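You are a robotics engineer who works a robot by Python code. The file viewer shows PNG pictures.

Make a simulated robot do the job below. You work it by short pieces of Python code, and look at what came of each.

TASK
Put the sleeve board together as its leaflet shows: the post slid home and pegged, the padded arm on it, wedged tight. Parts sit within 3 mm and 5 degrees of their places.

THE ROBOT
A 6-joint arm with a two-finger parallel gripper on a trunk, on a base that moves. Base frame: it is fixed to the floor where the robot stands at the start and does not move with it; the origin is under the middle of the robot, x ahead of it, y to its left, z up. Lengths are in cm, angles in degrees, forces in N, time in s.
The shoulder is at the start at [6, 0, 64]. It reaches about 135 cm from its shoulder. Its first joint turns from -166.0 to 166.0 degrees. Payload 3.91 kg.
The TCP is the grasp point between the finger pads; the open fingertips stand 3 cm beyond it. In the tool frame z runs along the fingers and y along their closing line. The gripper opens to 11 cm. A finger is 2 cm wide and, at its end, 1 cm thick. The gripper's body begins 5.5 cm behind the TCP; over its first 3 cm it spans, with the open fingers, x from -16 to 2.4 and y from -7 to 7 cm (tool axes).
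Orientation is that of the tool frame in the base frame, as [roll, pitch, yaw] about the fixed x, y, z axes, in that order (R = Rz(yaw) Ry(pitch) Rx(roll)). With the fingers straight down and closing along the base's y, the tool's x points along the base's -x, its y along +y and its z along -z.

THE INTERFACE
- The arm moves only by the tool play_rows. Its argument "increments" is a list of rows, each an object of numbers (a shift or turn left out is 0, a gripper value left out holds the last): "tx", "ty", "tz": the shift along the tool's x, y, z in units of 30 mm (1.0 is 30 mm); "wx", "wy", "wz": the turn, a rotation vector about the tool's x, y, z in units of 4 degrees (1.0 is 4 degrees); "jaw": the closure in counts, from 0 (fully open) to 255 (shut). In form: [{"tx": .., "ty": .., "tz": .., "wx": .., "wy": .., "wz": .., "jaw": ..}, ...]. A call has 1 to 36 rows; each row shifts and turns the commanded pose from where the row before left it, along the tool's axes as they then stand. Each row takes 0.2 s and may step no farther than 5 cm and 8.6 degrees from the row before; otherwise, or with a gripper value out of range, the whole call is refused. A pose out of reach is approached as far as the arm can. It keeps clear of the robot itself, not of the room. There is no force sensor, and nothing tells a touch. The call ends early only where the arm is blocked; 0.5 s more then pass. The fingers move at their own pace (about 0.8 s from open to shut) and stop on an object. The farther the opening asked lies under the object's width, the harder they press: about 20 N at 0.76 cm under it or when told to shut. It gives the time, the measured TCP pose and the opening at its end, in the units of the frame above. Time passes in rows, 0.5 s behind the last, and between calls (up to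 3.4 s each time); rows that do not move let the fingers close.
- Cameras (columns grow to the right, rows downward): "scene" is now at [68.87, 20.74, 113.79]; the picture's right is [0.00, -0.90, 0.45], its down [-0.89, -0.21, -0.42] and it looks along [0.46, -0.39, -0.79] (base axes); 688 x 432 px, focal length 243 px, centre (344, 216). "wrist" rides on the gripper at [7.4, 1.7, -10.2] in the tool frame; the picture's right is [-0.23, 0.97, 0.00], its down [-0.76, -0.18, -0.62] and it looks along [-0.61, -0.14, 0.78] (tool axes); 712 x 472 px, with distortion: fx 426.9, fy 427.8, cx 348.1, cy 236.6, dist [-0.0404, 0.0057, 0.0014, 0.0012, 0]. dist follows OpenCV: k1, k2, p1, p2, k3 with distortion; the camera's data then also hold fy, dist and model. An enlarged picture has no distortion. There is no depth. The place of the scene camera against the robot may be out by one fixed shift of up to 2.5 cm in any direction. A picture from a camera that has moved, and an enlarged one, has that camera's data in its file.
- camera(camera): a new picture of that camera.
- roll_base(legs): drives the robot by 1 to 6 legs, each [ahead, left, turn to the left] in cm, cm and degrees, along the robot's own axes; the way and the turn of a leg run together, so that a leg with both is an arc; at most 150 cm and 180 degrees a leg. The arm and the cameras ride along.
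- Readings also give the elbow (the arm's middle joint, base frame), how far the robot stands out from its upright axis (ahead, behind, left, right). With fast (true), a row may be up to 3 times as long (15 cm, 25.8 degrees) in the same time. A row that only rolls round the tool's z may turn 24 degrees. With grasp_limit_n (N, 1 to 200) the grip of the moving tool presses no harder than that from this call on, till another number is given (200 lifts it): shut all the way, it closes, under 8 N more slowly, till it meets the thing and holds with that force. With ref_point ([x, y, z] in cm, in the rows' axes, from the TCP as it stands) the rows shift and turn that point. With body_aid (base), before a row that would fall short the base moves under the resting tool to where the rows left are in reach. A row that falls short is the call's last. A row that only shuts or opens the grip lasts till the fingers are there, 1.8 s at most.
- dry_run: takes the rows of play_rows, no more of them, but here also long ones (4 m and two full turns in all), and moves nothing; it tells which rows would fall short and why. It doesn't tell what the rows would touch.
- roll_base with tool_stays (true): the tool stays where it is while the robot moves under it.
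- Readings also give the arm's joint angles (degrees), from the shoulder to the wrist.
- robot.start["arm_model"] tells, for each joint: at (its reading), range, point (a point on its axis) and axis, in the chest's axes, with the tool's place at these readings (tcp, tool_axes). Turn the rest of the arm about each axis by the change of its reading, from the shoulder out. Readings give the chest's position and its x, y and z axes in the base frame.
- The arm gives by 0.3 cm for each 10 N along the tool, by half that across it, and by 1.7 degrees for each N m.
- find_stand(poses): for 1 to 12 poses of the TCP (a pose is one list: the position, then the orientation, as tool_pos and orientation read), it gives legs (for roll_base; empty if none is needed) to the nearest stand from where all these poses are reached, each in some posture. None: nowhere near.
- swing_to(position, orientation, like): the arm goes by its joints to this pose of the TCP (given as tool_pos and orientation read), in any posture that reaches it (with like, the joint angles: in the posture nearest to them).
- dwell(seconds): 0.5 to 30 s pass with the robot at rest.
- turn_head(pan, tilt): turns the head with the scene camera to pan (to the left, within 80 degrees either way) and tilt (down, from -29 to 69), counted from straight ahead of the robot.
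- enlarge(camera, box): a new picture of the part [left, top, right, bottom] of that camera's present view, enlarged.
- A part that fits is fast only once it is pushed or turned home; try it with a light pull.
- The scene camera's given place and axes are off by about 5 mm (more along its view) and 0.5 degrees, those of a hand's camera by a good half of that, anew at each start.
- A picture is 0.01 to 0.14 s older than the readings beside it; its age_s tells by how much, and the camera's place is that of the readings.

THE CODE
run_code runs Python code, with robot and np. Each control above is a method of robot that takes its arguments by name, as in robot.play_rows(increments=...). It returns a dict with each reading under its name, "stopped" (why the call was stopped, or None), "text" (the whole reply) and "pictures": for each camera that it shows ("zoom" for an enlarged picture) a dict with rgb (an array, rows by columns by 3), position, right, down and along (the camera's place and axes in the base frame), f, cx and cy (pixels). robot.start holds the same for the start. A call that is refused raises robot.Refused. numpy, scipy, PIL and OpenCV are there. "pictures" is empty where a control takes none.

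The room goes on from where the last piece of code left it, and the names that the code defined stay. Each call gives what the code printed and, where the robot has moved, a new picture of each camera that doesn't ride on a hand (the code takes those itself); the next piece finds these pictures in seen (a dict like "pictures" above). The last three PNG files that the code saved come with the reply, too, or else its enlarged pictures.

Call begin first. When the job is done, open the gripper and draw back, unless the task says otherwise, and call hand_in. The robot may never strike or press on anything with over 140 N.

Request:
begin()

```text
The code runs in /workdir/runs/start0.
clock: 0.0
tool_pos: [52.75, 24.98, 109.14]
orientation: [179.9, -0.1, -180.0]
width: 11.02
joint angles: [-28.2, -6.3, 0.0, 94.4, 0.0, 91.8, 28.1]
elbow: [4.4, -1.23, 123.53]
robot x, y, heading: [-0.18, -0.28, -0.1]
stands out: [68.9, 30.5, 31.9, 30.5]
chest position: [6.14, -0.07, 63.89]
chest axes: [[1.0, 0.0, -0.0023], [0.0, 1.0, -0.0007], [0.0023, 0.0007, 1.0]]
head pan, tilt: [-26.4, -27.7]
at 0 s; pictures: scene
```

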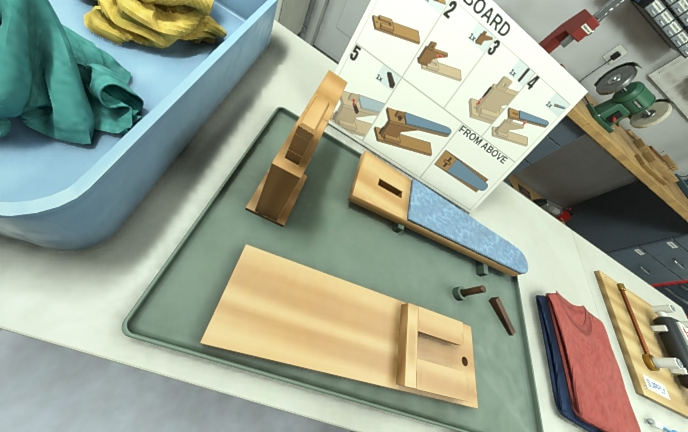

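```python
import pprint
s=robot.start
for k,v in s.items():
    if k!='pictures': print(k, v)
for k,v in s['pictures'].items():
    print(k,{a:b for a,b in v.items() if a!='rgb'})
r=robot.enlarge(camera='scene',box=[320,0,600,215])
print(r['text'])
r=robot.camera(camera='wrist')
print(r['text'])
from PIL import Image
Image.fromarray(r['pictures']['wrist']['rgb']).save('w.png')
```

```text
stopped None
text clock: 0.0
tool_pos: [52.75, 24.98, 109.14]
orientation: [179.9, -0.1, -180.0]
width: 11.02
joint angles: [-28.2, -6.3, 0.0, 94.4, 0.0, 91.8, 28.1]
elbow: [4.4, -1.23, 123.53]
robot x, y, heading: [-0.18, -0.28, -0.1]
stands out: [68.9, 30.5, 31.9, 30.5]
chest position: [6.14, -0.07, 63.89]
chest axes: [[1.0, 0.0, -0.0023], [0.0, 1.0, -0.0007], [0.0023, 0.0007, 1.0]]
head pan, tilt: [-26.4, -27.7]
clock 0.0
tool_pos [52.75, 24.98, 109.14]
orientation [179.9, -0.1, -180.0]
width 11.02
joint angles [-28.2, -6.3, 0.0, 94.4, 0.0, 91.8, 28.1]
elbow [4.4, -1.23, 123.53]
robot x, y, heading [-0.18, -0.28, -0.1]
stands out [68.9, 30.5, 31.9, 30.5]
chest position [6.14, -0.07, 63.89]
chest axes [[1.0, 0.0, -0.0023], [0.0, 1.0, -0.0007], [0.0023, 0.0007, 1.0]]
head pan, tilt [-26.4, -27.7]
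arm_model {'at': [-28.15, -6.34, 0.0, 94.44, -0.04, 91.83, 28.15], 'range': [[-164.0, 164.0], [-84.0, 118.0], [0.0, 0.0], [2.0, 147.0], [-164.0, 164.0], [-115.0, 115.0], [-172.0, 172.0]], 'point': [[-0.11, -0.04, -14.93], [-0.15, -0.05, 0.07], [-1.92, -0.98, 17.74], [-2.0, -1.01, 59.49], [13.28, 7.17, 64.73], [46.07, 24.72, 66.05], [46.1, 24.72, 59.05]], 'axis': [[0.0023, 0.0007, -1.0], [-0.4718, 0.8817, -0.0004], [0.0, 0.0, 0.0], [-0.4718, 0.8817, -0.0004], [0.8812, 0.4715, 0.0354], [-0.4718, 0.8817, -0.0011], [0.0037, 0.0007, -1.0]], 'slides': [False, False, False, False, False, False, False], 'tcp': [46.15, 24.73, 45.55], 'tool_axes': [[-1.0, 0.0, -0.0037], [0.0, 1.0, 0.0007], [0.0037, 0.0007, -1.0]]}
scene {'position': array([ 68.87,  20.74, 113.79]), 'right': array([ 4.000e-04, -8.954e-01,  4.453e-01]), 'down': array([-0.886 , -0.2068, -0.4151]), 'along': array([ 0.4637, -0.3944, -0.7934]), 'f': 243.4, 'cx': 344.0, 'cy': 216.0, 'age_s': 0.1}
wrist {'position': array([ 45.29,  26.68, 119.39]), 'right': array([ 0.2257,  0.9741, -0.0017]), 'down': array([ 0.7618, -0.1754,  0.6236]), 'along': array([ 0.6072, -0.1421, -0.7817]), 'f': 426.9, 'cx': 348.1, 'cy': 236.6, 'fy': 427.8, 'dist': array([-0.0404,  0.0057,  0.0014,  0.0012,  0.    ]), 'model': 'radial', 'age_s': 0.086}
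2.01 times; it has an f, cx and cy of its own
taken
at 0 s; pictures: w.png
```

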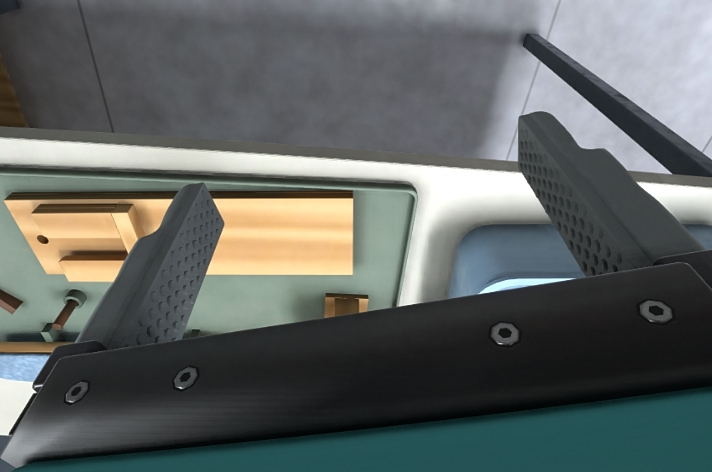

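```python
def sv(p,name): Image.fromarray(p['rgb']).save(name)
def zoom(cam,box,name):
    r=robot.enlarge(camera=cam,box=box); p=r['pictures']['zoom']; sv(p,name); return p
p=zoom('scene',[320,0,600,215],'a.png'); print(p['rgb'].shape)
zoom('scene',[355,0,485,90],'b.png')
zoom('scene',[440,30,580,160],'c.png')
```

```text
(432, 688, 3)
at 0 s; pictures: a.png, b.png, c.png
```

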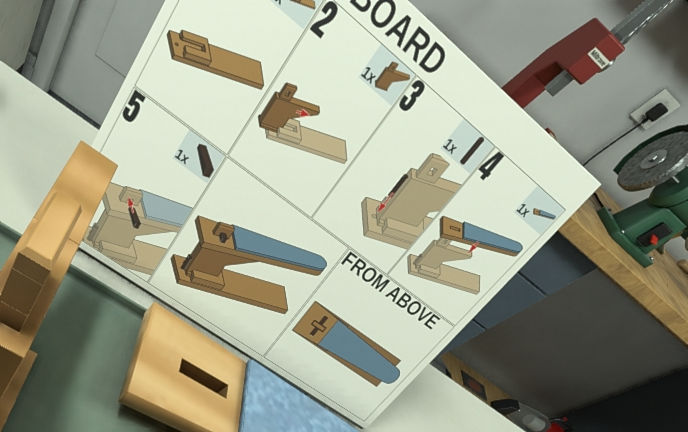

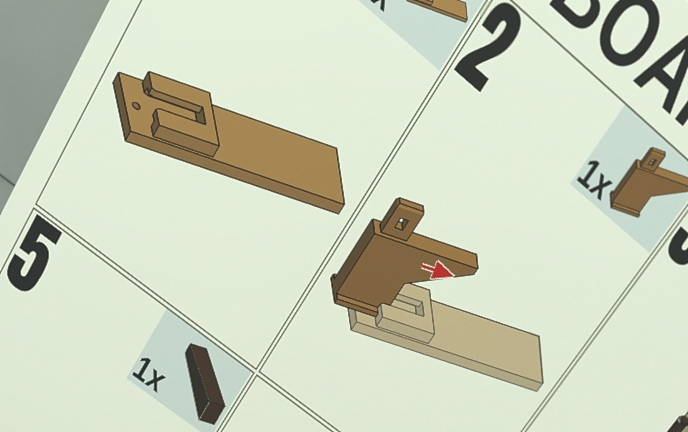

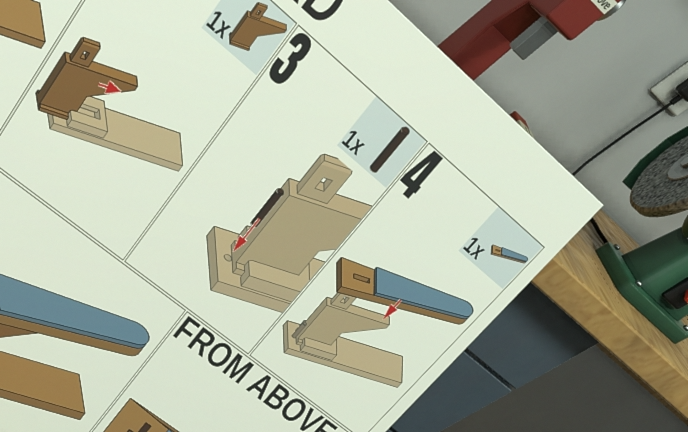

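```python
def zr(box,name,ang=35):
    r=robot.enlarge(camera='scene',box=box); p=r['pictures']['zoom']
    im=Image.fromarray(p['rgb']).resize((1032,648),Image.LANCZOS).rotate(ang,expand=True,resample=Image.BICUBIC); im.save(name)
zr([325,60,440,150],'a.png',28)
zr([365,95,500,195],'b.png',28)
zr([450,55,565,150],'c.png',35)
```

```text
at 0 s; pictures: a.png, b.png, c.png
```

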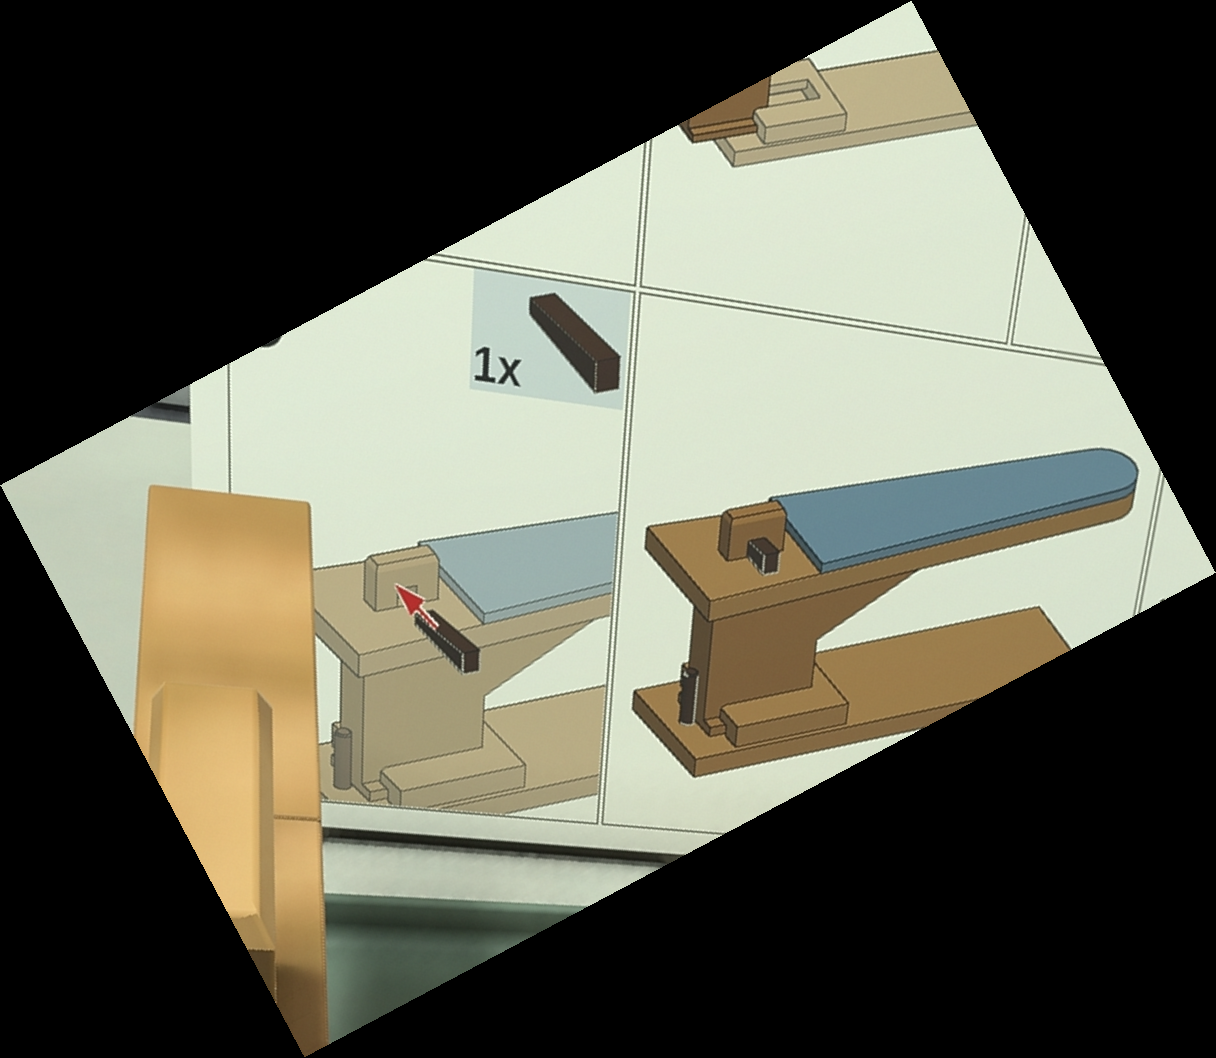

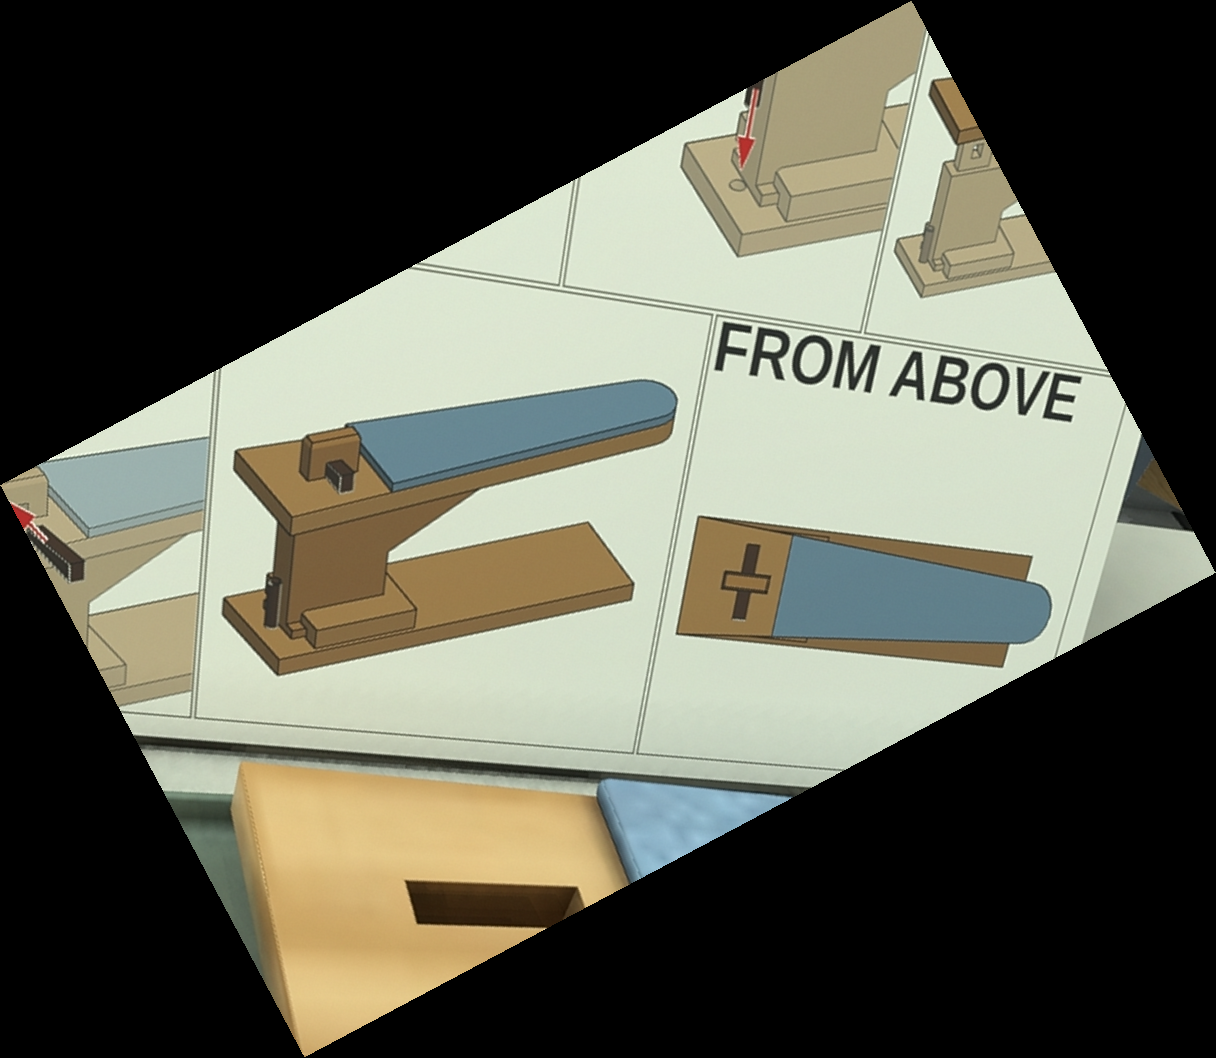

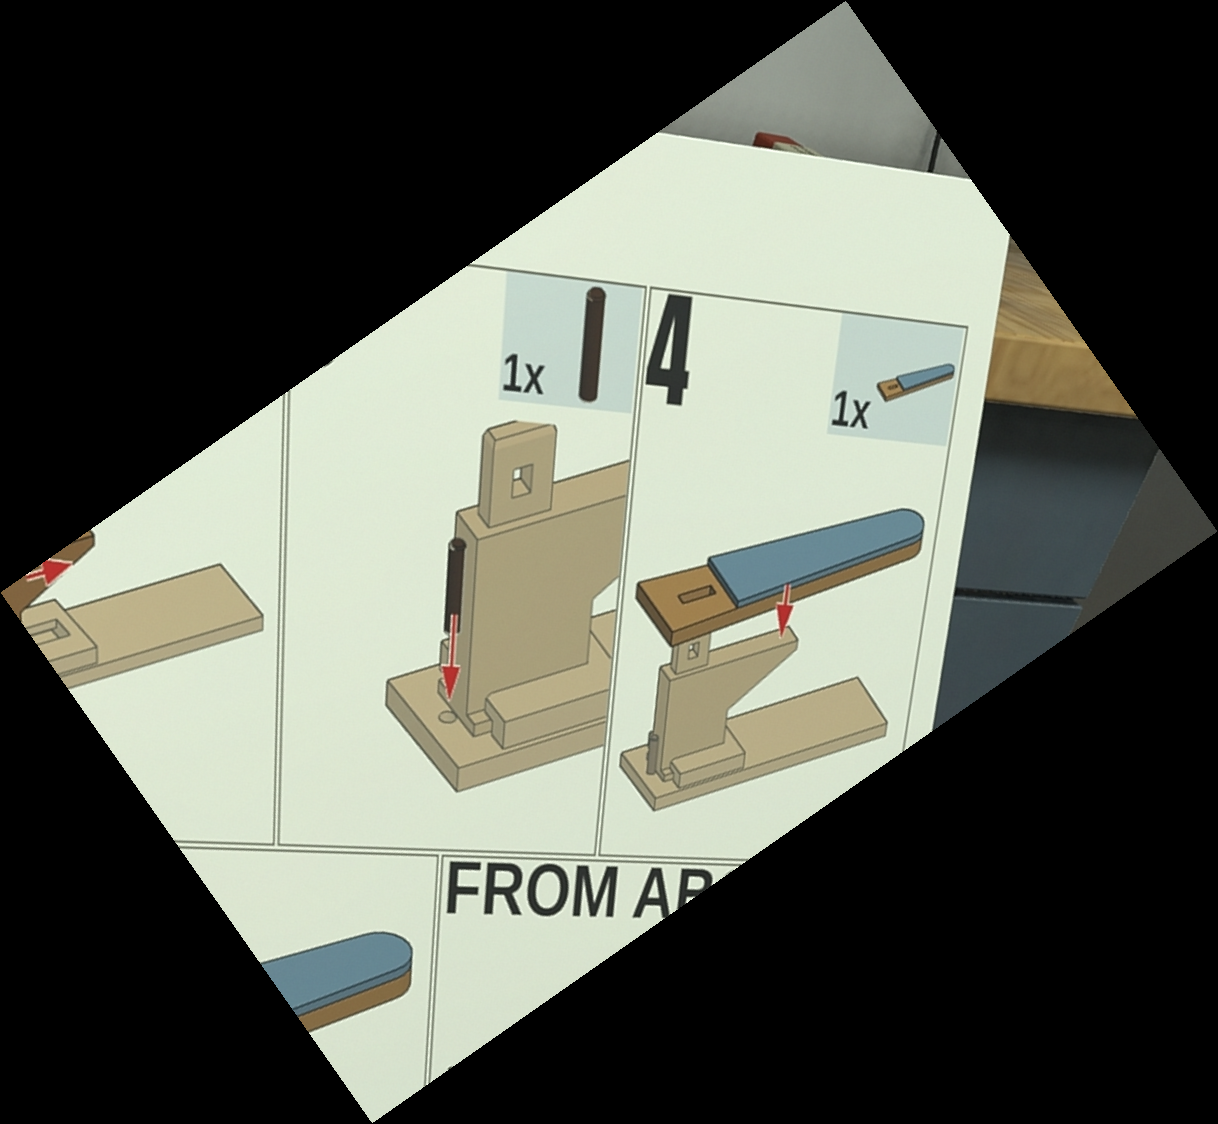

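```python
zoom('scene',[230,60,400,235],'a.png')
zoom('scene',[370,270,530,415],'b.png')
zoom('scene',[340,140,540,290],'c.png')
```

```text
at 0 s; pictures: a.png, b.png, c.png
```

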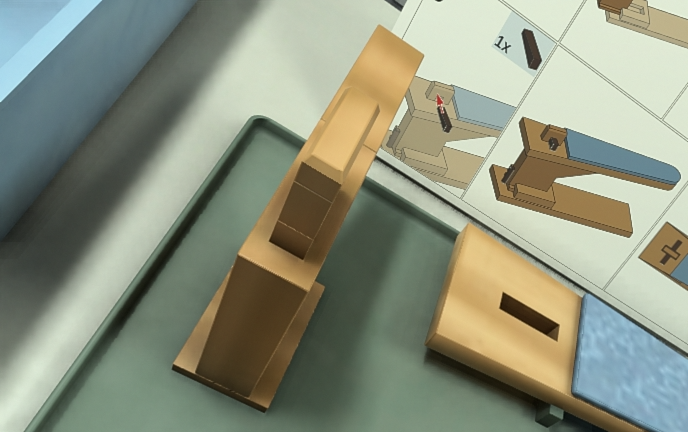

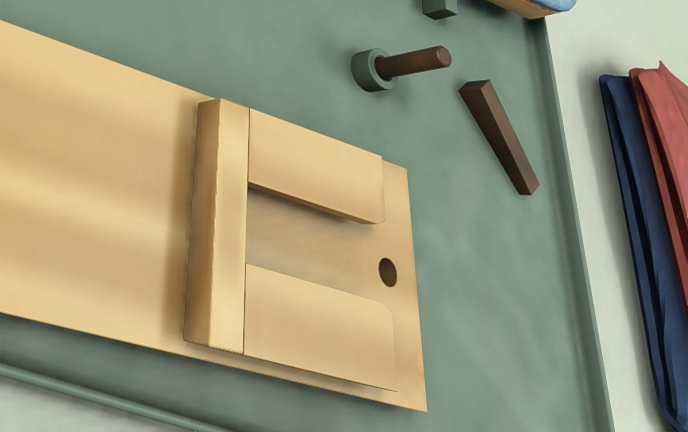

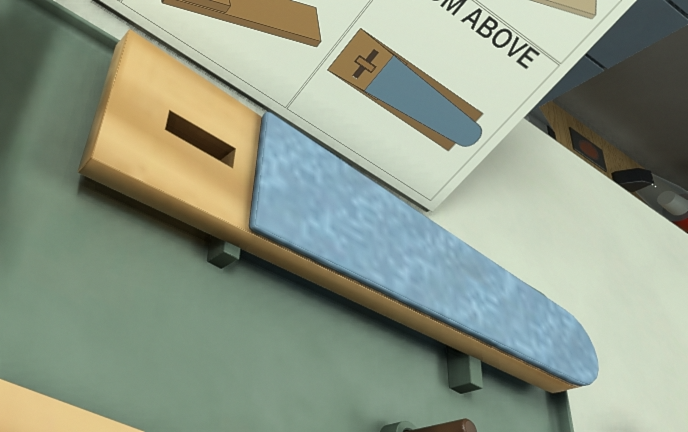

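```python
from scipy.spatial.transform import Rotation as Ro
import cv2, pickle
def Rm(o): return Ro.from_euler('xyz',o,degrees=True).as_matrix()
def eul(R): return Ro.from_matrix(R).as_euler('xyz',degrees=True)
ST={'last':robot.start}
def upd(r):
    if 'tool_pos' in r: ST['last']=r
    return r
def cur():
    r=ST['last']; return np.array(r['tool_pos'],float),Rm(r['orientation'])
def show(r=None):
    r=r or ST['last']
    print('t',r['clock'],'pos',r['tool_pos'],'ori',r['orientation'],'w',r['width'],'J',r['joint angles'],'stop',r['stopped'])
def mkrows(p0,R0,p1,R1,step=3.0,astep=6.0,n=None):
    rv=Ro.from_matrix(R0.T@R1).as_rotvec()
    d=np.linalg.norm(p1-p0); a=np.degrees(np.linalg.norm(rv))
    if n is None: n=max(1,int(np.ceil(max(d/step,a/astep))))
    rows=[];R=R0.copy()
    for i in range(n):
        t=R.T@((p1-p0)/n)/3.0; w=np.degrees(rv/n)/4
        rows.append(dict(tx=float(t[0]),ty=float(t[1]),tz=float(t[2]),wx=float(w[0]),wy=float(w[1]),wz=float(w[2])))
        R=R@Ro.from_rotvec(rv/n).as_matrix()
    return rows
p,R=cur()
rows=mkrows(p,R,p+np.array([0,-6,3]),R)
r=upd(robot.play_rows(increments=rows)); print(r['text'])
for k,v in r['pictures'].items():
    print(k,{a:b for a,b in v.items() if a!='rgb'})
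```

```text
clock: 1.9
tool_pos: [52.52, 18.85, 112.33]
orientation: [-180.0, -0.1, -180.0]
width: 11.02
joint angles: [-22.2, -8.4, 0.0, 93.1, 0.0, 95.3, 22.2]
elbow: [2.05, -1.59, 123.41]
joints allow a turn about the tool's z of: [150.0, -190.0]
robot x, y, heading: [-0.18, -0.28, -0.1]
stands out: [68.8, 30.5, 30.5, 30.5]
chest position: [6.13, -0.09, 63.89]
chest axes: [[1.0, 0.0, -0.0022], [0.0, 1.0, -0.0005], [0.0022, 0.0005, 1.0]]
head pan, tilt: [-26.4, -27.7]
at 2 s; pictures: scene
```

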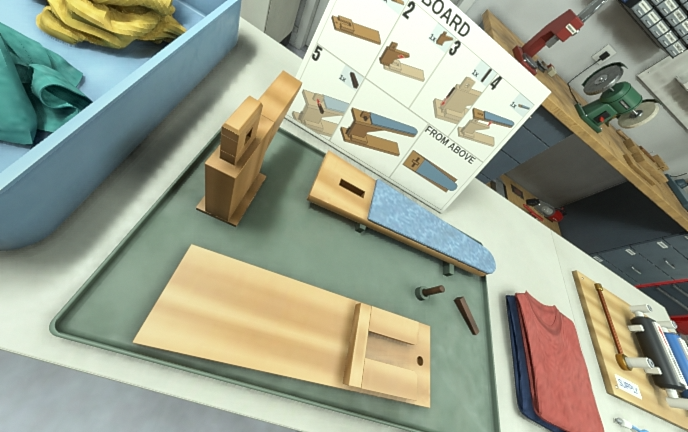

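```python
def camtool(c):
    p,R=cur()
    return np.round(R.T@(c['position']-p),2), np.round(R.T@c['right'],3),np.round(R.T@c['down'],3),np.round(R.T@c['along'],3)
print(camtool(seen['scene']))
r=upd(robot.turn_head(pan=0,tilt=0)); show()
print(r['pictures'].keys())
c=robot.camera(camera='scene')['pictures']['scene']; print(camtool(c)); sv(c,'a.png')
r=upd(robot.turn_head(pan=0,tilt=55)); show()
c=robot.camera(camera='scene')['pictures']['scene']; print(camtool(c)); sv(c,'b.png')
c=robot.camera(camera='wrist')['pictures']['wrist']; print(camtool(c)); sv(c,'c.png')
```

```text
(array([-16.25,  -4.09,  -4.63]), array([-0.   , -0.895, -0.446]), array([ 0.886, -0.207,  0.416]), array([-0.464, -0.395,  0.793]))
t 3.2 pos [52.52, 18.85, 112.34] ori [-180.0, -0.1, -180.0] w 11.02 J [-22.2, -8.4, 0.0, 93.1, 0.0, 95.3, 22.2] stop None
dict_keys([])
(array([-11.05,   0.04,  -1.12]), array([ 0.   , -1.   , -0.003]), array([1.   , 0.   , 0.002]), array([-0.002, -0.003,  1.   ]))
t 4.5 pos [52.52, 18.85, 112.34] ori [-180.0, -0.1, -180.0] w 11.02 J [-22.2, -8.4, 0.0, 93.1, 0.0, 95.3, 22.2] stop None
(array([-4.6 ,  0.04, -1.52]), array([ 0.   , -1.   , -0.003]), array([ 0.858,  0.001, -0.513]), array([ 0.513, -0.002,  0.858]))
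(array([  7.24,   1.93, -10.24]), array([-0.226,  0.974,  0.002]), array([-0.762, -0.175, -0.624]), array([-0.607, -0.142,  0.782]))
at 5 s; pictures: scene, a.png, b.png, c.png
```

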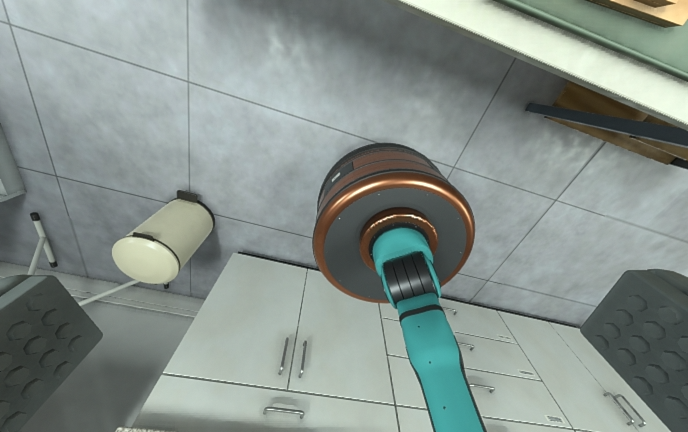

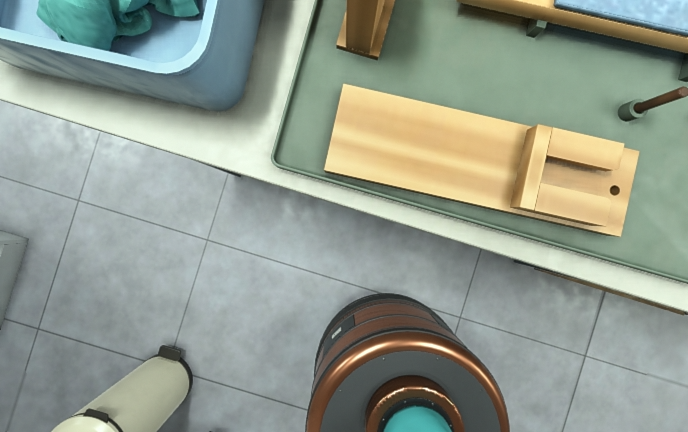

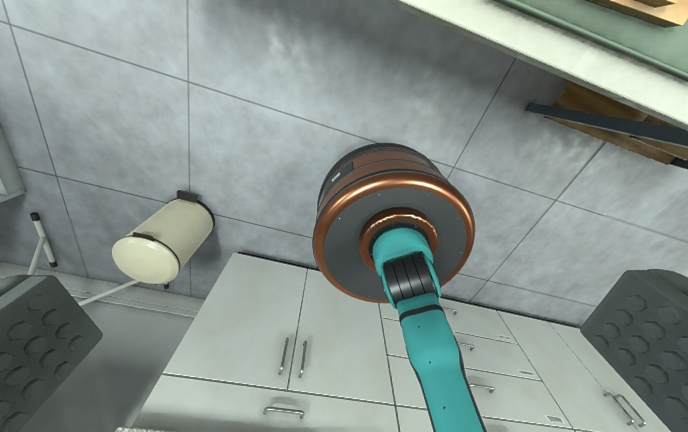

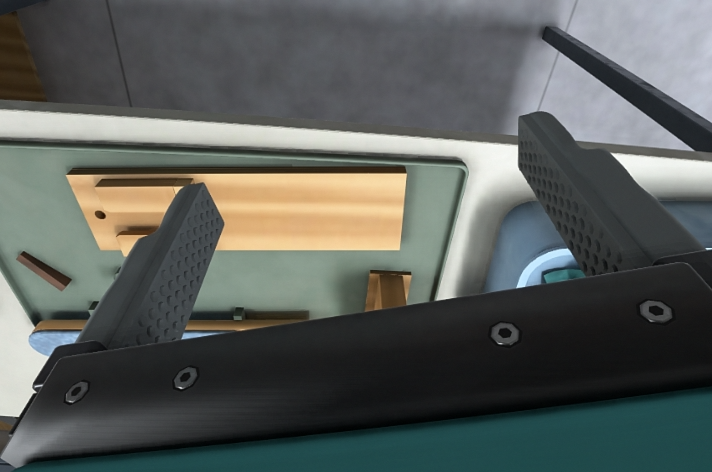

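```python
print(ST['last']['text'])
for pan,tilt in [(0,-29),(0,0),(60,0),(80,-29),(0,20)]:
    r=upd(robot.turn_head(pan=pan,tilt=tilt))
    c=robot.camera(camera='scene')['pictures']['scene']
    print(pan,tilt,r['head pan, tilt'],r['stands out'],r['stopped'],camtool(c))
    if pan==80: sv(c,'a.png')
    if pan==80: sv(robot.camera(camera='wrist')['pictures']['wrist'],'b.png')
```

```text
clock: 4.5
tool_pos: [52.52, 18.85, 112.34]
orientation: [-180.0, -0.1, -180.0]
width: 11.02
joint angles: [-22.2, -8.4, 0.0, 93.1, 0.0, 95.3, 22.2]
elbow: [2.05, -1.59, 123.41]
robot x, y, heading: [-0.18, -0.28, -0.1]
stands out: [63.5, 30.5, 30.5, 30.5]
chest position: [6.13, -0.09, 63.89]
chest axes: [[1.0, 0.0, -0.0022], [0.0, 1.0, -0.0005], [0.0022, 0.0005, 1.0]]
head pan, tilt: [-0.1, 30.9]
cut short: leg 1
0 -29 [-0.1, -28.6] [68.9, 30.5, 30.5, 30.5] None (array([-16.4 ,   0.05,  -3.77]), array([ 0.   , -1.   , -0.003]), array([ 0.878, -0.001,  0.479]), array([-0.479, -0.002,  0.878]))
0 0 [-0.1, 0.0] [65.2, 30.5, 30.5, 30.5] None (array([-11.03,   0.04,  -1.12]), array([ 0.   , -1.   , -0.003]), array([ 1.,  0., -0.]), array([ 0.   , -0.003,  1.   ]))
60 0 [59.9, 0.0] [65.2, 30.5, 30.5, 30.5] None (array([-11.02,  10.33,  -7.02]), array([ 0.   , -0.502,  0.865]), array([ 1., -0., -0.]), array([0.001, 0.865, 0.502]))
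80 -29 [79.9, -28.7] [68.9, 30.5, 30.5, 30.5] None (array([-16.41,   9.13, -11.36]), array([ 0.   , -0.176,  0.984]), array([0.877, 0.472, 0.084]), array([-0.48 ,  0.864,  0.154]))
0 20 [0.0, 20.0] [64.2, 30.5, 30.5, 30.5] None (array([-6.83,  0.05, -0.98]), array([ 0.   , -1.   , -0.002]), array([ 0.94 ,  0.001, -0.342]), array([ 0.342, -0.002,  0.94 ]))
at 13 s; pictures: scene, a.png, b.png
```

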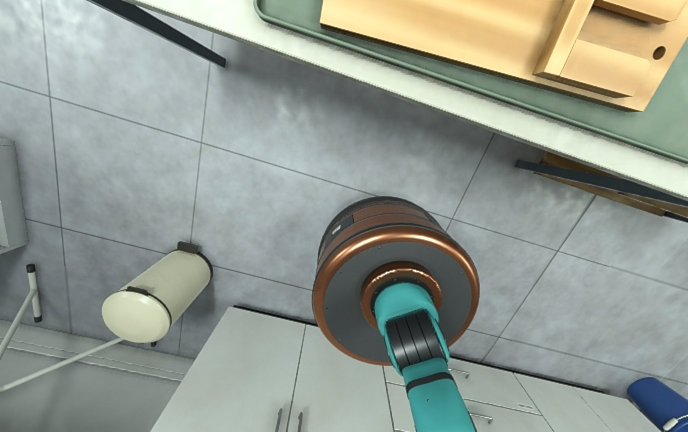

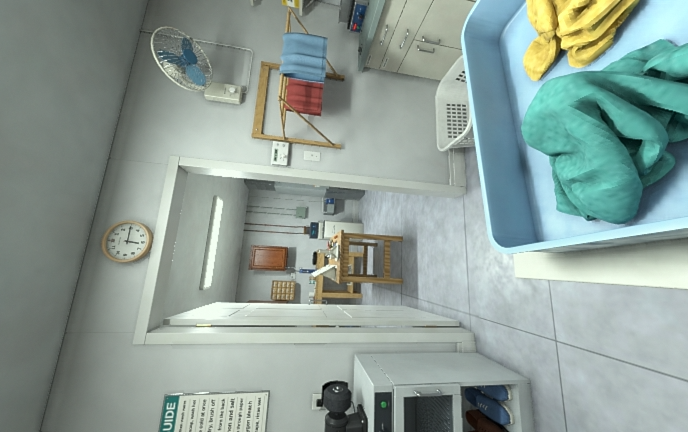

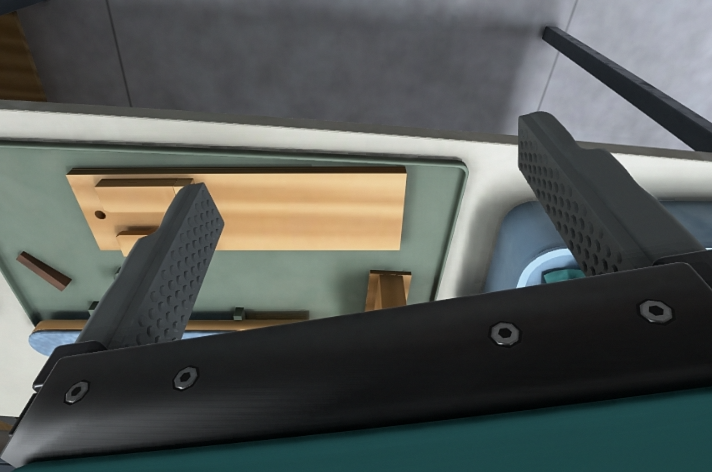

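```python
def K_of(c): return np.array([[c['f'],0,c['cx']],[0,c.get('fy',c['f']),c['cy']],[0,0,1.]])
def Rc(c): return np.stack([c['right'],c['down'],c['along']],1)
def ray(c,px):
    px=np.array(px,float).reshape(-1,1,2)
    n=cv2.undistortPoints(px,K_of(c),np.array(c.get('dist',np.zeros(5)),float)).reshape(-1,2)
    d=np.c_[n,np.ones(len(n))]@Rc(c).T
    d/=np.linalg.norm(d,axis=1)[:,None]
    return d[0] if len(d)==1 else d
def proj(c,P):
    P=np.array(P,float).reshape(-1,3)
    q=(P-c['position'])@Rc(c)
    u,_=cv2.projectPoints(q,np.zeros(3),np.zeros(3),K_of(c),np.array(c.get('dist',np.zeros(5)),float))
    u=u.reshape(-1,2); return u[0] if len(u)==1 else u
def tri(obs):
    A=np.zeros((3,3));b=np.zeros(3)
    for c,px in obs:
        d=ray(c,px);M=np.eye(3)-np.outer(d,d);A+=M;b+=M@c['position']
    P=np.linalg.solve(A,b)
    return P,[round(float(np.linalg.norm(np.cross(P-c['position'],ray(c,px)))),2) for c,px in obs]
def onz(c,px,z):
    d=ray(c,px); return c['position']+d*(z-c['position'][2])/d[2]
np.set_printoptions(precision=2,suppress=True,linewidth=150)
S0=robot.start['pictures']['scene'];W0=robot.start['pictures']['wrist']
for n,a,b in [('hole',(465,361),(43,239)),('c1',(201,343),(353,198)),('c2',(247,245),(353,274)),('c3',(478,407),(4,200)),('c4',(471,326),(46,274))]:
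    print(n,tri([(S0,a),(W0,b)]))
z=tri([(S0,(465,361)),(W0,(43,239))])[0][2]-1.8
for n,a in [('postfoot',(246,208)),('postfoot2',(283,226)),('peg',(459,294)),('wedge',(503,316)),('arm1',(349,202)),('armtip',(526,270)),('leaf1',(330,125)),('leaf2',(472,212)),('tray',(124,335)),('tray2',(280,108))]:
    print(n,onz(S0,a,z))
```

```text
hole (array([ 66.46, -14.28,  83.09]), [0.69, 0.69])
c1 (array([68.94, 21.48, 82.7 ]), [0.16, 0.16])
c2 (array([80.09, 18.97, 81.92]), [0.18, 0.18])
c3 (array([ 60.85, -14.94,  83.15]), [0.72, 0.72])
c4 (array([ 71.4 , -17.65,  82.92]), [0.61, 0.61])
postfoot [85.57 19.82 81.29]
postfoot2 [83.93 14.45 81.29]
peg [ 77.04 -19.37  81.29]
wedge [ 73.7  -30.65  81.29]
arm1 [90.87  3.6  81.29]
armtip [ 84.6  -44.54  81.29]
leaf1 [107.79   7.74  81.29]
leaf2 [ 97.02 -29.97  81.29]
tray [69.57 28.03 81.29]
tray2 [107.21  17.73  81.29]
at 13 s; pictures: none, as the robot has not moved
```

```python
R0=Rm([180,0,180])
def Rz(a): return Ro.from_euler('z',a,degrees=True).as_matrix()
def Ry(a): return Ro.from_euler('y',a,degrees=True).as_matrix()
def Rx(a): return Ro.from_euler('x',a,degrees=True).as_matrix()
# commanded pose bookkeeping
CMD={'p':np.array([52.75,24.98,109.14])+np.array([0,-6,3]),'R':Rm([179.9,-0.1,-180.0])}
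def play(rows,**kw):
    r=None
    for i in range(0,len(rows),36):
        r=upd(robot.play_rows(increments=rows[i:i+36],**kw))
        if r['stopped']: print('STOPPED',r['stopped']); break
    return r
def goto(p1,R1=None,step=3.0,astep=6.0,frm='cmd',n=None,**kw):
    p0,Rr=(CMD['p'],CMD['R']) if frm=='cmd' else cur()
    if R1 is None: R1=CMD['R']
    p1=np.array(p1,float)
    r=play(mkrows(p0,Rr,p1,R1,step,astep,n),**kw)
    if r['stopped']:
        CMD['p'],CMD['R']=cur(); print(r['text'])
    else: CMD['p'],CMD['R']=p1.copy(),R1.copy()
    return r
VIEWS=[]
def snap(cam,tag=''):
    r=robot.camera(camera=cam); c=dict(r['pictures'][cam]); c['cam']=cam;c['tag']=tag
    L=ST['last']; c['tp']=np.array(L['tool_pos']);c['tR']=Rm(L['orientation']);c['J']=np.array(L['joint angles']);c['cp']=CMD['p'].copy();c['cR']=CMD['R'].copy();c['head']=L['head pan, tilt']
    c['chest']=(L['chest position'],L['chest axes'])
    VIEWS.append(c); c['id']=len(VIEWS)-1; return c
def err():
    p,R=cur(); return p-CMD['p'], np.degrees(Ro.from_matrix(R@CMD['R'].T).as_rotvec())
def grid(cs,name,ncol=2):
    ims=[np.pad(c['rgb'],((0,472-c['rgb'].shape[0]),(0,712-c['rgb'].shape[1]),(0,0))) for c in cs]
    while len(ims)%ncol: ims.append(np.zeros_like(ims[0]))
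    Image.fromarray(np.vstack([np.hstack(ims[i:i+ncol]) for i in range(0,len(ims),ncol)])).save(name)
upd(robot.turn_head(pan=0,tilt=0))
out=[]
for p,yaw in [((62,8,113),-14),((62,-15,113),-14),((72,-20,113),-14),((75,5,113),-14)]:
    goto(p,Rz(yaw)@R0); show(); print(err())
    w=snap('wrist');s=snap('scene'); out+=[w,s]; print(camtool(w)[0],camtool(s)[0], CMD['R'].T@(w['position']-CMD['p']))
grid(out[:4],'a.png');grid(out[4:],'b.png')
```

```text
t 15.2 pos [61.71, 7.77, 113.28] ori [-179.9, 0.2, 166.0] w 11.02 J [-8.0, -2.5, 0.0, 86.3, 0.0, 95.9, 22.1] stop None
(array([-0.29, -0.23,  0.28]), array([-0.15, -0.17, -0.  ]))
[  7.45   1.84 -10.33] [-11.02   0.05  -1.12] [  7.71   1.56 -10.58]
t 18.0 pos [61.82, -15.17, 113.22] ori [-179.9, 0.2, 166.0] w 11.02 J [15.2, -1.1, 0.0, 84.8, 0.0, 95.9, -1.2] stop None
(array([-0.18, -0.17,  0.22]), array([-0.15, -0.17, -0.  ]))
[  7.34   1.78 -10.28] [-10.94   0.    -1.2 ] [  7.51   1.59 -10.47]
t 19.3 pos [71.83, -20.07, 113.36] ori [-179.9, 0.2, 166.0] w 11.02 J [17.0, 10.0, 0.0, 71.6, 0.0, 98.0, -3.0] stop None
(array([-0.17, -0.07,  0.36]), array([-0.15, -0.17, -0.  ]))
[  7.46   1.75 -10.22] [-10.98  -0.06  -1.12] [  7.64   1.66 -10.55]
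t 22.3 pos [74.94, 5.0, 113.09] ori [-179.8, 0.2, 166.0] w 11.02 J [-4.2, 10.2, 0.0, 71.5, -0.1, 97.9, 18.2] stop None
(array([-0.06,  0.  ,  0.09]), array([-0.24, -0.15, -0.  ]))
[  7.53   1.75 -10.33] [-10.94  -0.05  -1.29] [  7.62   1.77 -10.39]
at 22 s; pictures: scene, a.png, b.png
```

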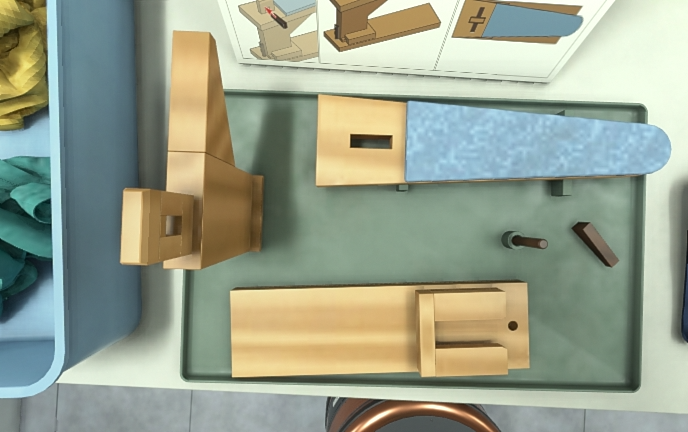

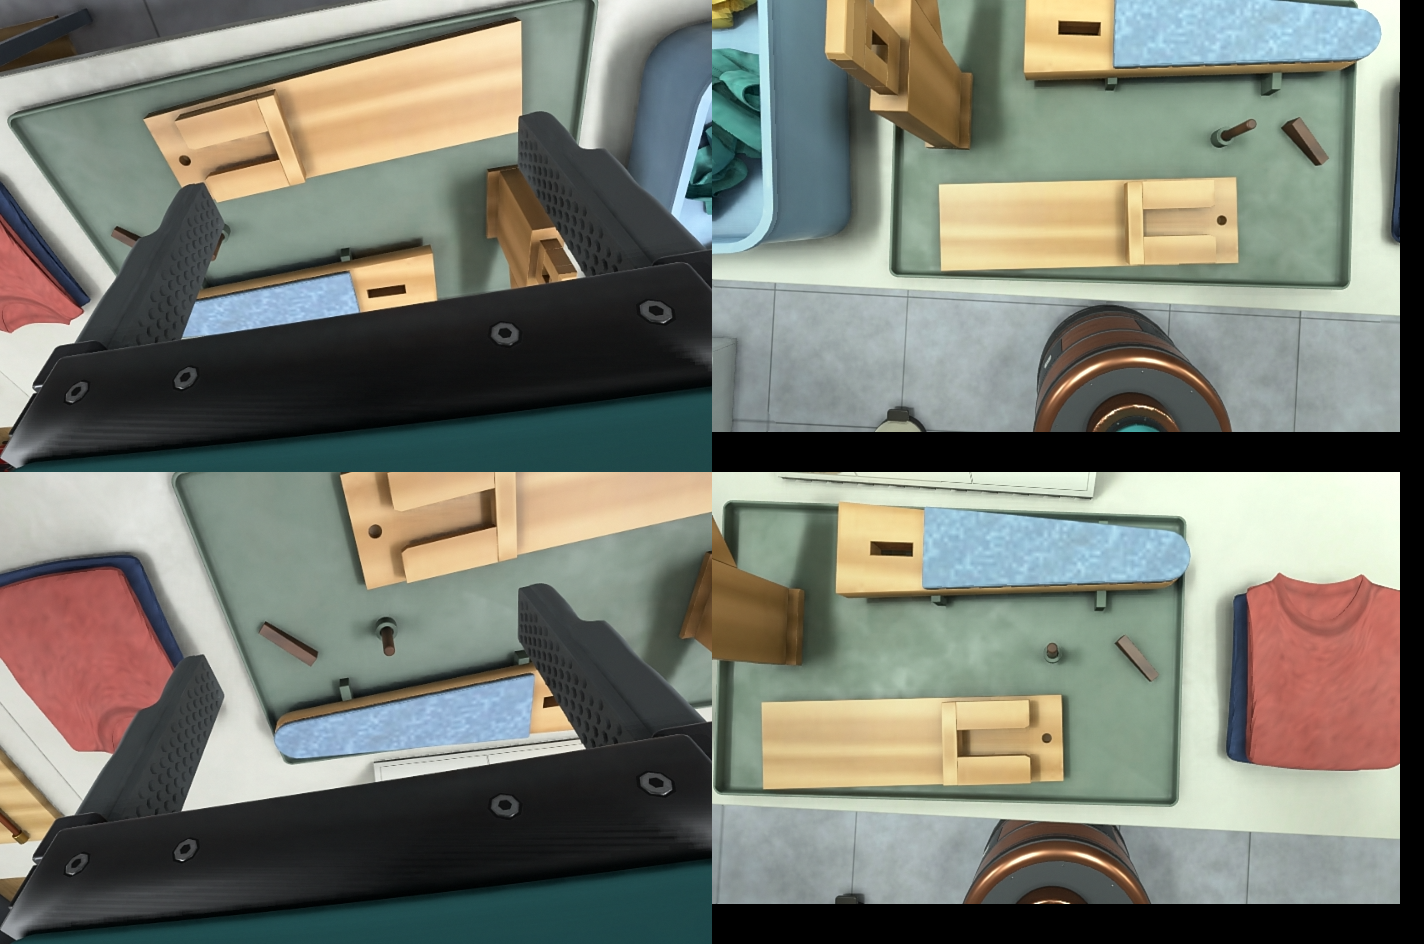

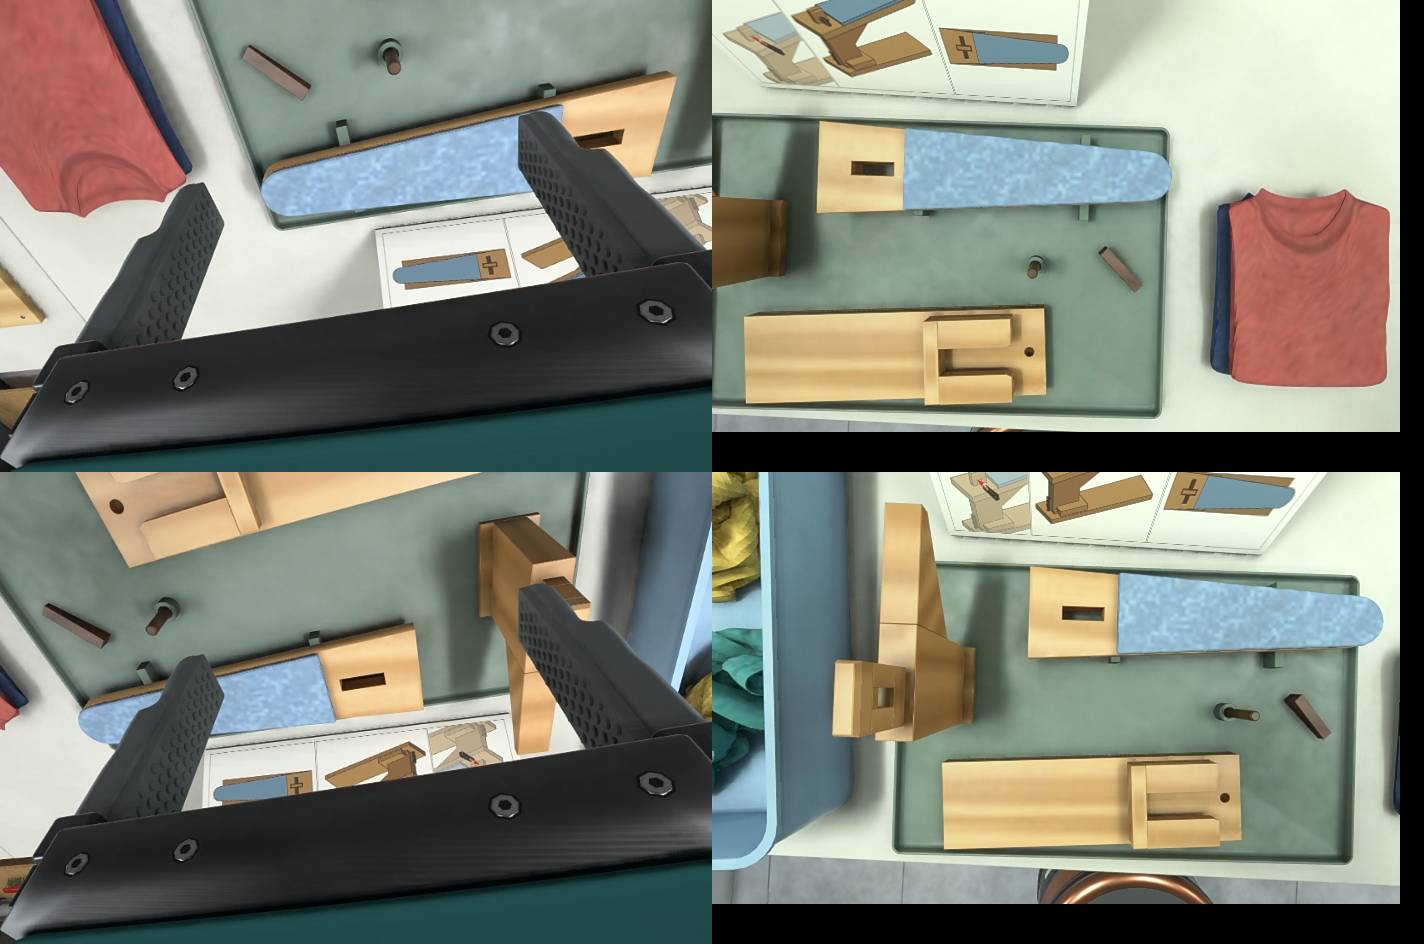

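```python
import time
def zsnap(cam,box,tag=''):
    r=robot.enlarge(camera=cam,box=[float(b) for b in box]); c=dict(r['pictures']['zoom']); c['cam']=cam;c['tag']=tag;c['zoom']=True
    L=ST['last']; c['tp']=np.array(L['tool_pos']);c['tR']=Rm(L['orientation']);c['J']=np.array(L['joint angles']);c['cp']=CMD['p'].copy();c['cR']=CMD['R'].copy();c['head']=L['head pan, tilt']
    c['chest']=(L['chest position'],L['chest axes'])
    VIEWS.append(c); c['id']=len(VIEWS)-1; return c
a=zsnap('scene',[100,130,290,290]);sv(a,'a.png');print({k:v for k,v in a.items() if k!='rgb'})
b=zsnap('scene',[400,270,560,385]);sv(b,'b.png')
c=zsnap('scene',[490,205,630,285]);sv(c,'c.png')
print(VIEWS[7]['position'])
```

```text
{'position': array([ 85.54,   2.31, 114.42]), 'right': array([-0.24, -0.97,  0.  ]), 'down': array([-0.97,  0.24, -0.  ]), 'along': array([ 0., -0., -1.]), 'f': 657.2, 'cx': 746.3, 'cy': 232.2, 'age_s': 0.11, 'cam': 'scene', 'tag': '', 'zoom': True, 'tp': array([ 74.94,   5.  , 113.09]), 'tR': array([[-0.97,  0.24,  0.  ],
       [ 0.24,  0.97, -0.  ],
       [-0.  , -0.  , -1.  ]]), 'J': array([-4.2, 10.2,  0. , 71.5, -0.1, 97.9, 18.2]), 'cp': array([ 75.,   5., 113.]), 'cR': array([[-0.97,  0.24,  0.  ],
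       [ 0.24,  0.97,  0.  ],
       [ 0.  ,  0.  , -1.  ]]), 'head': [-0.1, 0.1], 'chest': ([6.23, 0.04, 63.79], [[1.0, 0.0001, -0.0038], [-0.0001, 1.0, -0.0002], [0.0038, 0.0002, 1.0]]), 'id': 8}
[ 85.54   2.31 114.42]
at 22 s; pictures: a.png, b.png, c.png
```

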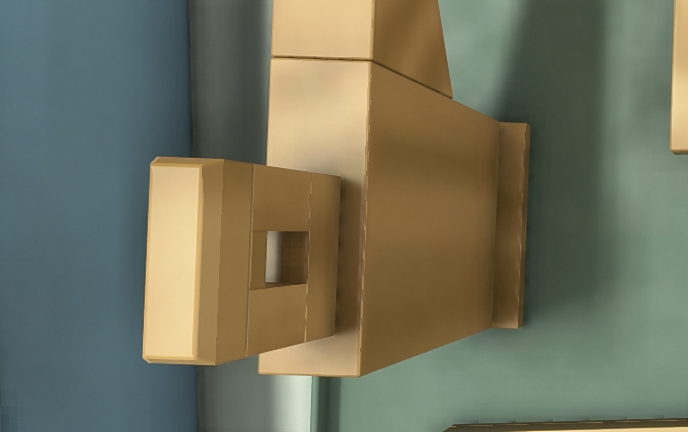

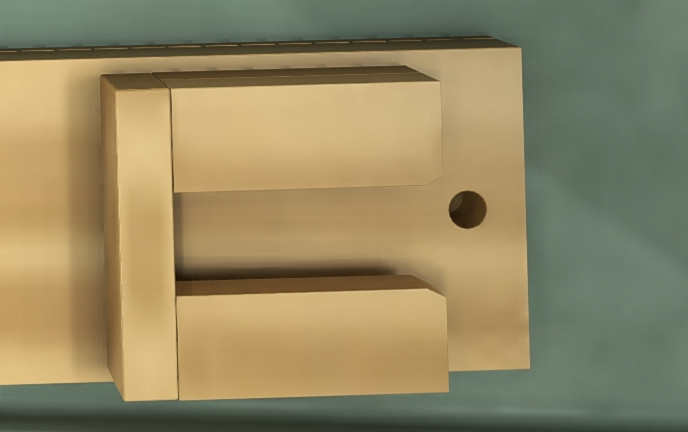

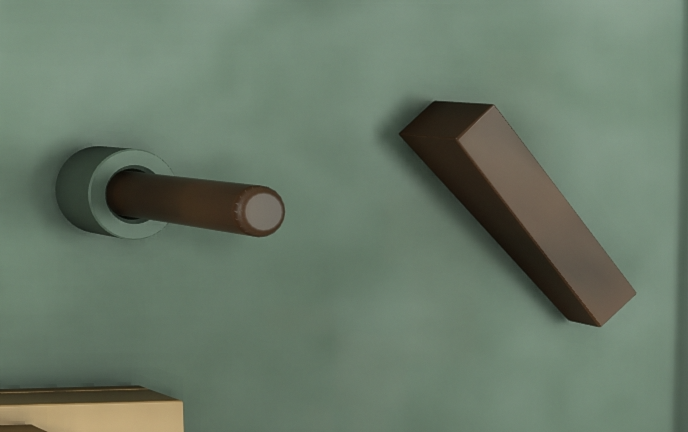

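```python
V=VIEWS
print('tenon',tri([(V[7],(124,188)),(V[1],(115,25)),]))
print('hole',tri([(V[7],(513,326)),(V[1],(510,220)),(V[3],(335,266)),(V[5],(317,352))]), tri([(V[0],(184,160)),(V[2],(375,59)),(V[6],(116,34))]))
print('leaflet top',tri([(S0,(588,93)),(seen_old,(552,94))]) if 'seen_old' in globals() else '')
print('nose',tri([(V[7],(173,31)),(V[6],(551,277))]))
```

```text
tenon (array([92.28, 19.53, 94.29]), [0.16, 0.16])
hole (array([ 66.71, -15.27,  83.45]), [0.11, 0.13, 0.1, 0.14]) (array([ 66.77, -14.79,  82.1 ]), [0.15, 0.17, 0.16])
leaflet top 
nose (array([106.18,  13.5 ,  91.23]), [0.39, 0.39])
at 22 s; pictures: none, as the robot has not moved
```

```python
def zat(cam,P,half,full=None,tag=''):
    # enlarge around the 3D point P, half = half width in cm
    c=full or snap(cam)
    u=proj(c,P); d=(np.array(P)-c['position'])@c['along']
    H,Wd=c['rgb'].shape[:2]
    hw=max(half*c['f']/d,Wd/12); hh=hw*H/Wd
    hw=min(hw,Wd/2);hh=min(hh,H/2)
    if d<0 or not(0<u[0]<Wd and 0<u[1]<H): return None
    cx=np.clip(u[0],hw,Wd-hw);cy=np.clip(u[1],hh,H-hh)
    return zsnap(cam,[cx-hw,cy-hh,cx+hw,cy+hh],tag)
POSE=[0]
RAIL=np.array([68.3,-9.5,84])
def station(targets,showit=None):
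    POSE[0]+=1; res=[]
    for cam in ['wrist','scene']:
        f=snap(cam,'full'); f['pose']=POSE[0]; res.append(f)
        for tag,P,h in targets:
            z=zat(cam,P,h,f,tag)
            if z is not None: z['pose']=POSE[0]; res.append(z)
    return res
for i in range(8): V[i]['pose']=-(i//2)-1; V[i]['tag']='full'
for i in range(8,11): V[i]['pose']=-4
TG=[('rail',RAIL,11),('arm',np.array([94,-3,84]),9),('post',np.array([89,16,92]),15),('small',np.array([77,-24,82]),11)]
out=[]
for p,yaw,Rt in [((62,-8,110),-14,np.eye(3)),((68,-16,110),76,np.eye(3)),((72,0,112),-104,np.eye(3)),((78,-8,112),-14,Ry(20)),((68,-28,110),76,Rx(20))]:
    R=Rt@Rz(yaw)@R0
    goto(p,R,astep=8); show(); print(err())
    res=station(TG); out+=[c for c in res if c['tag']=='full']; print([(c['id'],c['cam'],c['tag']) for c in res])
grid(out[:4],'a.png');grid(out[4:],'b.png')
```

```text
t 24.2 pos [61.89, -8.07, 109.97] ori [-179.9, 0.2, 166.0] w 11.02 J [8.3, -3.0, 0.0, 90.1, 0.0, 92.5, 5.7] stop None
(array([-0.11, -0.07, -0.03]), array([-0.15, -0.17, -0.  ]))
[(11, 'wrist', 'full'), (12, 'wrist', 'rail'), (13, 'wrist', 'arm'), (14, 'wrist', 'small'), (15, 'scene', 'full'), (16, 'scene', 'rail'), (17, 'scene', 'arm'), (18, 'scene', 'small')]
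t 27.7 pos [67.9, -16.18, 110.29] ori [179.9, 0.2, -104.1] w 11.02 J [14.7, 4.5, 0.0, 81.7, 0.2, 93.7, -90.5] stop None
(array([-0.1 , -0.18,  0.29]), array([ 0.22,  0.05, -0.1 ]))
[(19, 'wrist', 'full'), (20, 'wrist', 'rail'), (21, 'wrist', 'arm'), (22, 'wrist', 'post'), (23, 'scene', 'full'), (24, 'scene', 'rail'), (25, 'scene', 'arm'), (26, 'scene', 'small')]
t 30.6 pos [69.78, -7.96, 111.18] ori [179.7, 0.0, -14.4] w 11.02 J [7.0, 5.0, 0.0, 80.0, -0.3, 94.8, -172.6] stop None
(array([-2.22, -7.96, -0.82]), array([ -0.29,  -0.17, -90.4 ]))
[(27, 'wrist', 'full'), (28, 'wrist', 'rail'), (29, 'scene', 'full'), (30, 'scene', 'rail'), (31, 'scene', 'small')]
t 30.9 pos [69.79, -7.97, 111.17] ori [179.7, 0.0, -14.5] w 11.02 J [7.0, 5.0, 0.0, 80.0, -0.3, 94.8, -172.5] stop None
(array([-8.21,  0.03, -0.83]), array([ 31.28,   0.31, 176.71]))
[(32, 'wrist', 'full'), (33, 'wrist', 'rail'), (34, 'scene', 'full'), (35, 'scene', 'rail'), (36, 'scene', 'small')]
t 31.6 pos [70.0, -7.57, 111.14] ori [179.7, 0.0, -14.0] w 11.02 J [6.6, 5.1, 0.0, 79.9, -0.3, 94.8, -172.7] stop None
(array([ 2.  , 20.43,  1.14]), array([-15.86, -15.41,  89.06]))
[(37, 'wrist', 'full'), (38, 'wrist', 'rail'), (39, 'scene', 'full'), (40, 'scene', 'rail'), (41, 'scene', 'small')]
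at 32 s; pictures: scene, a.png, b.png
```

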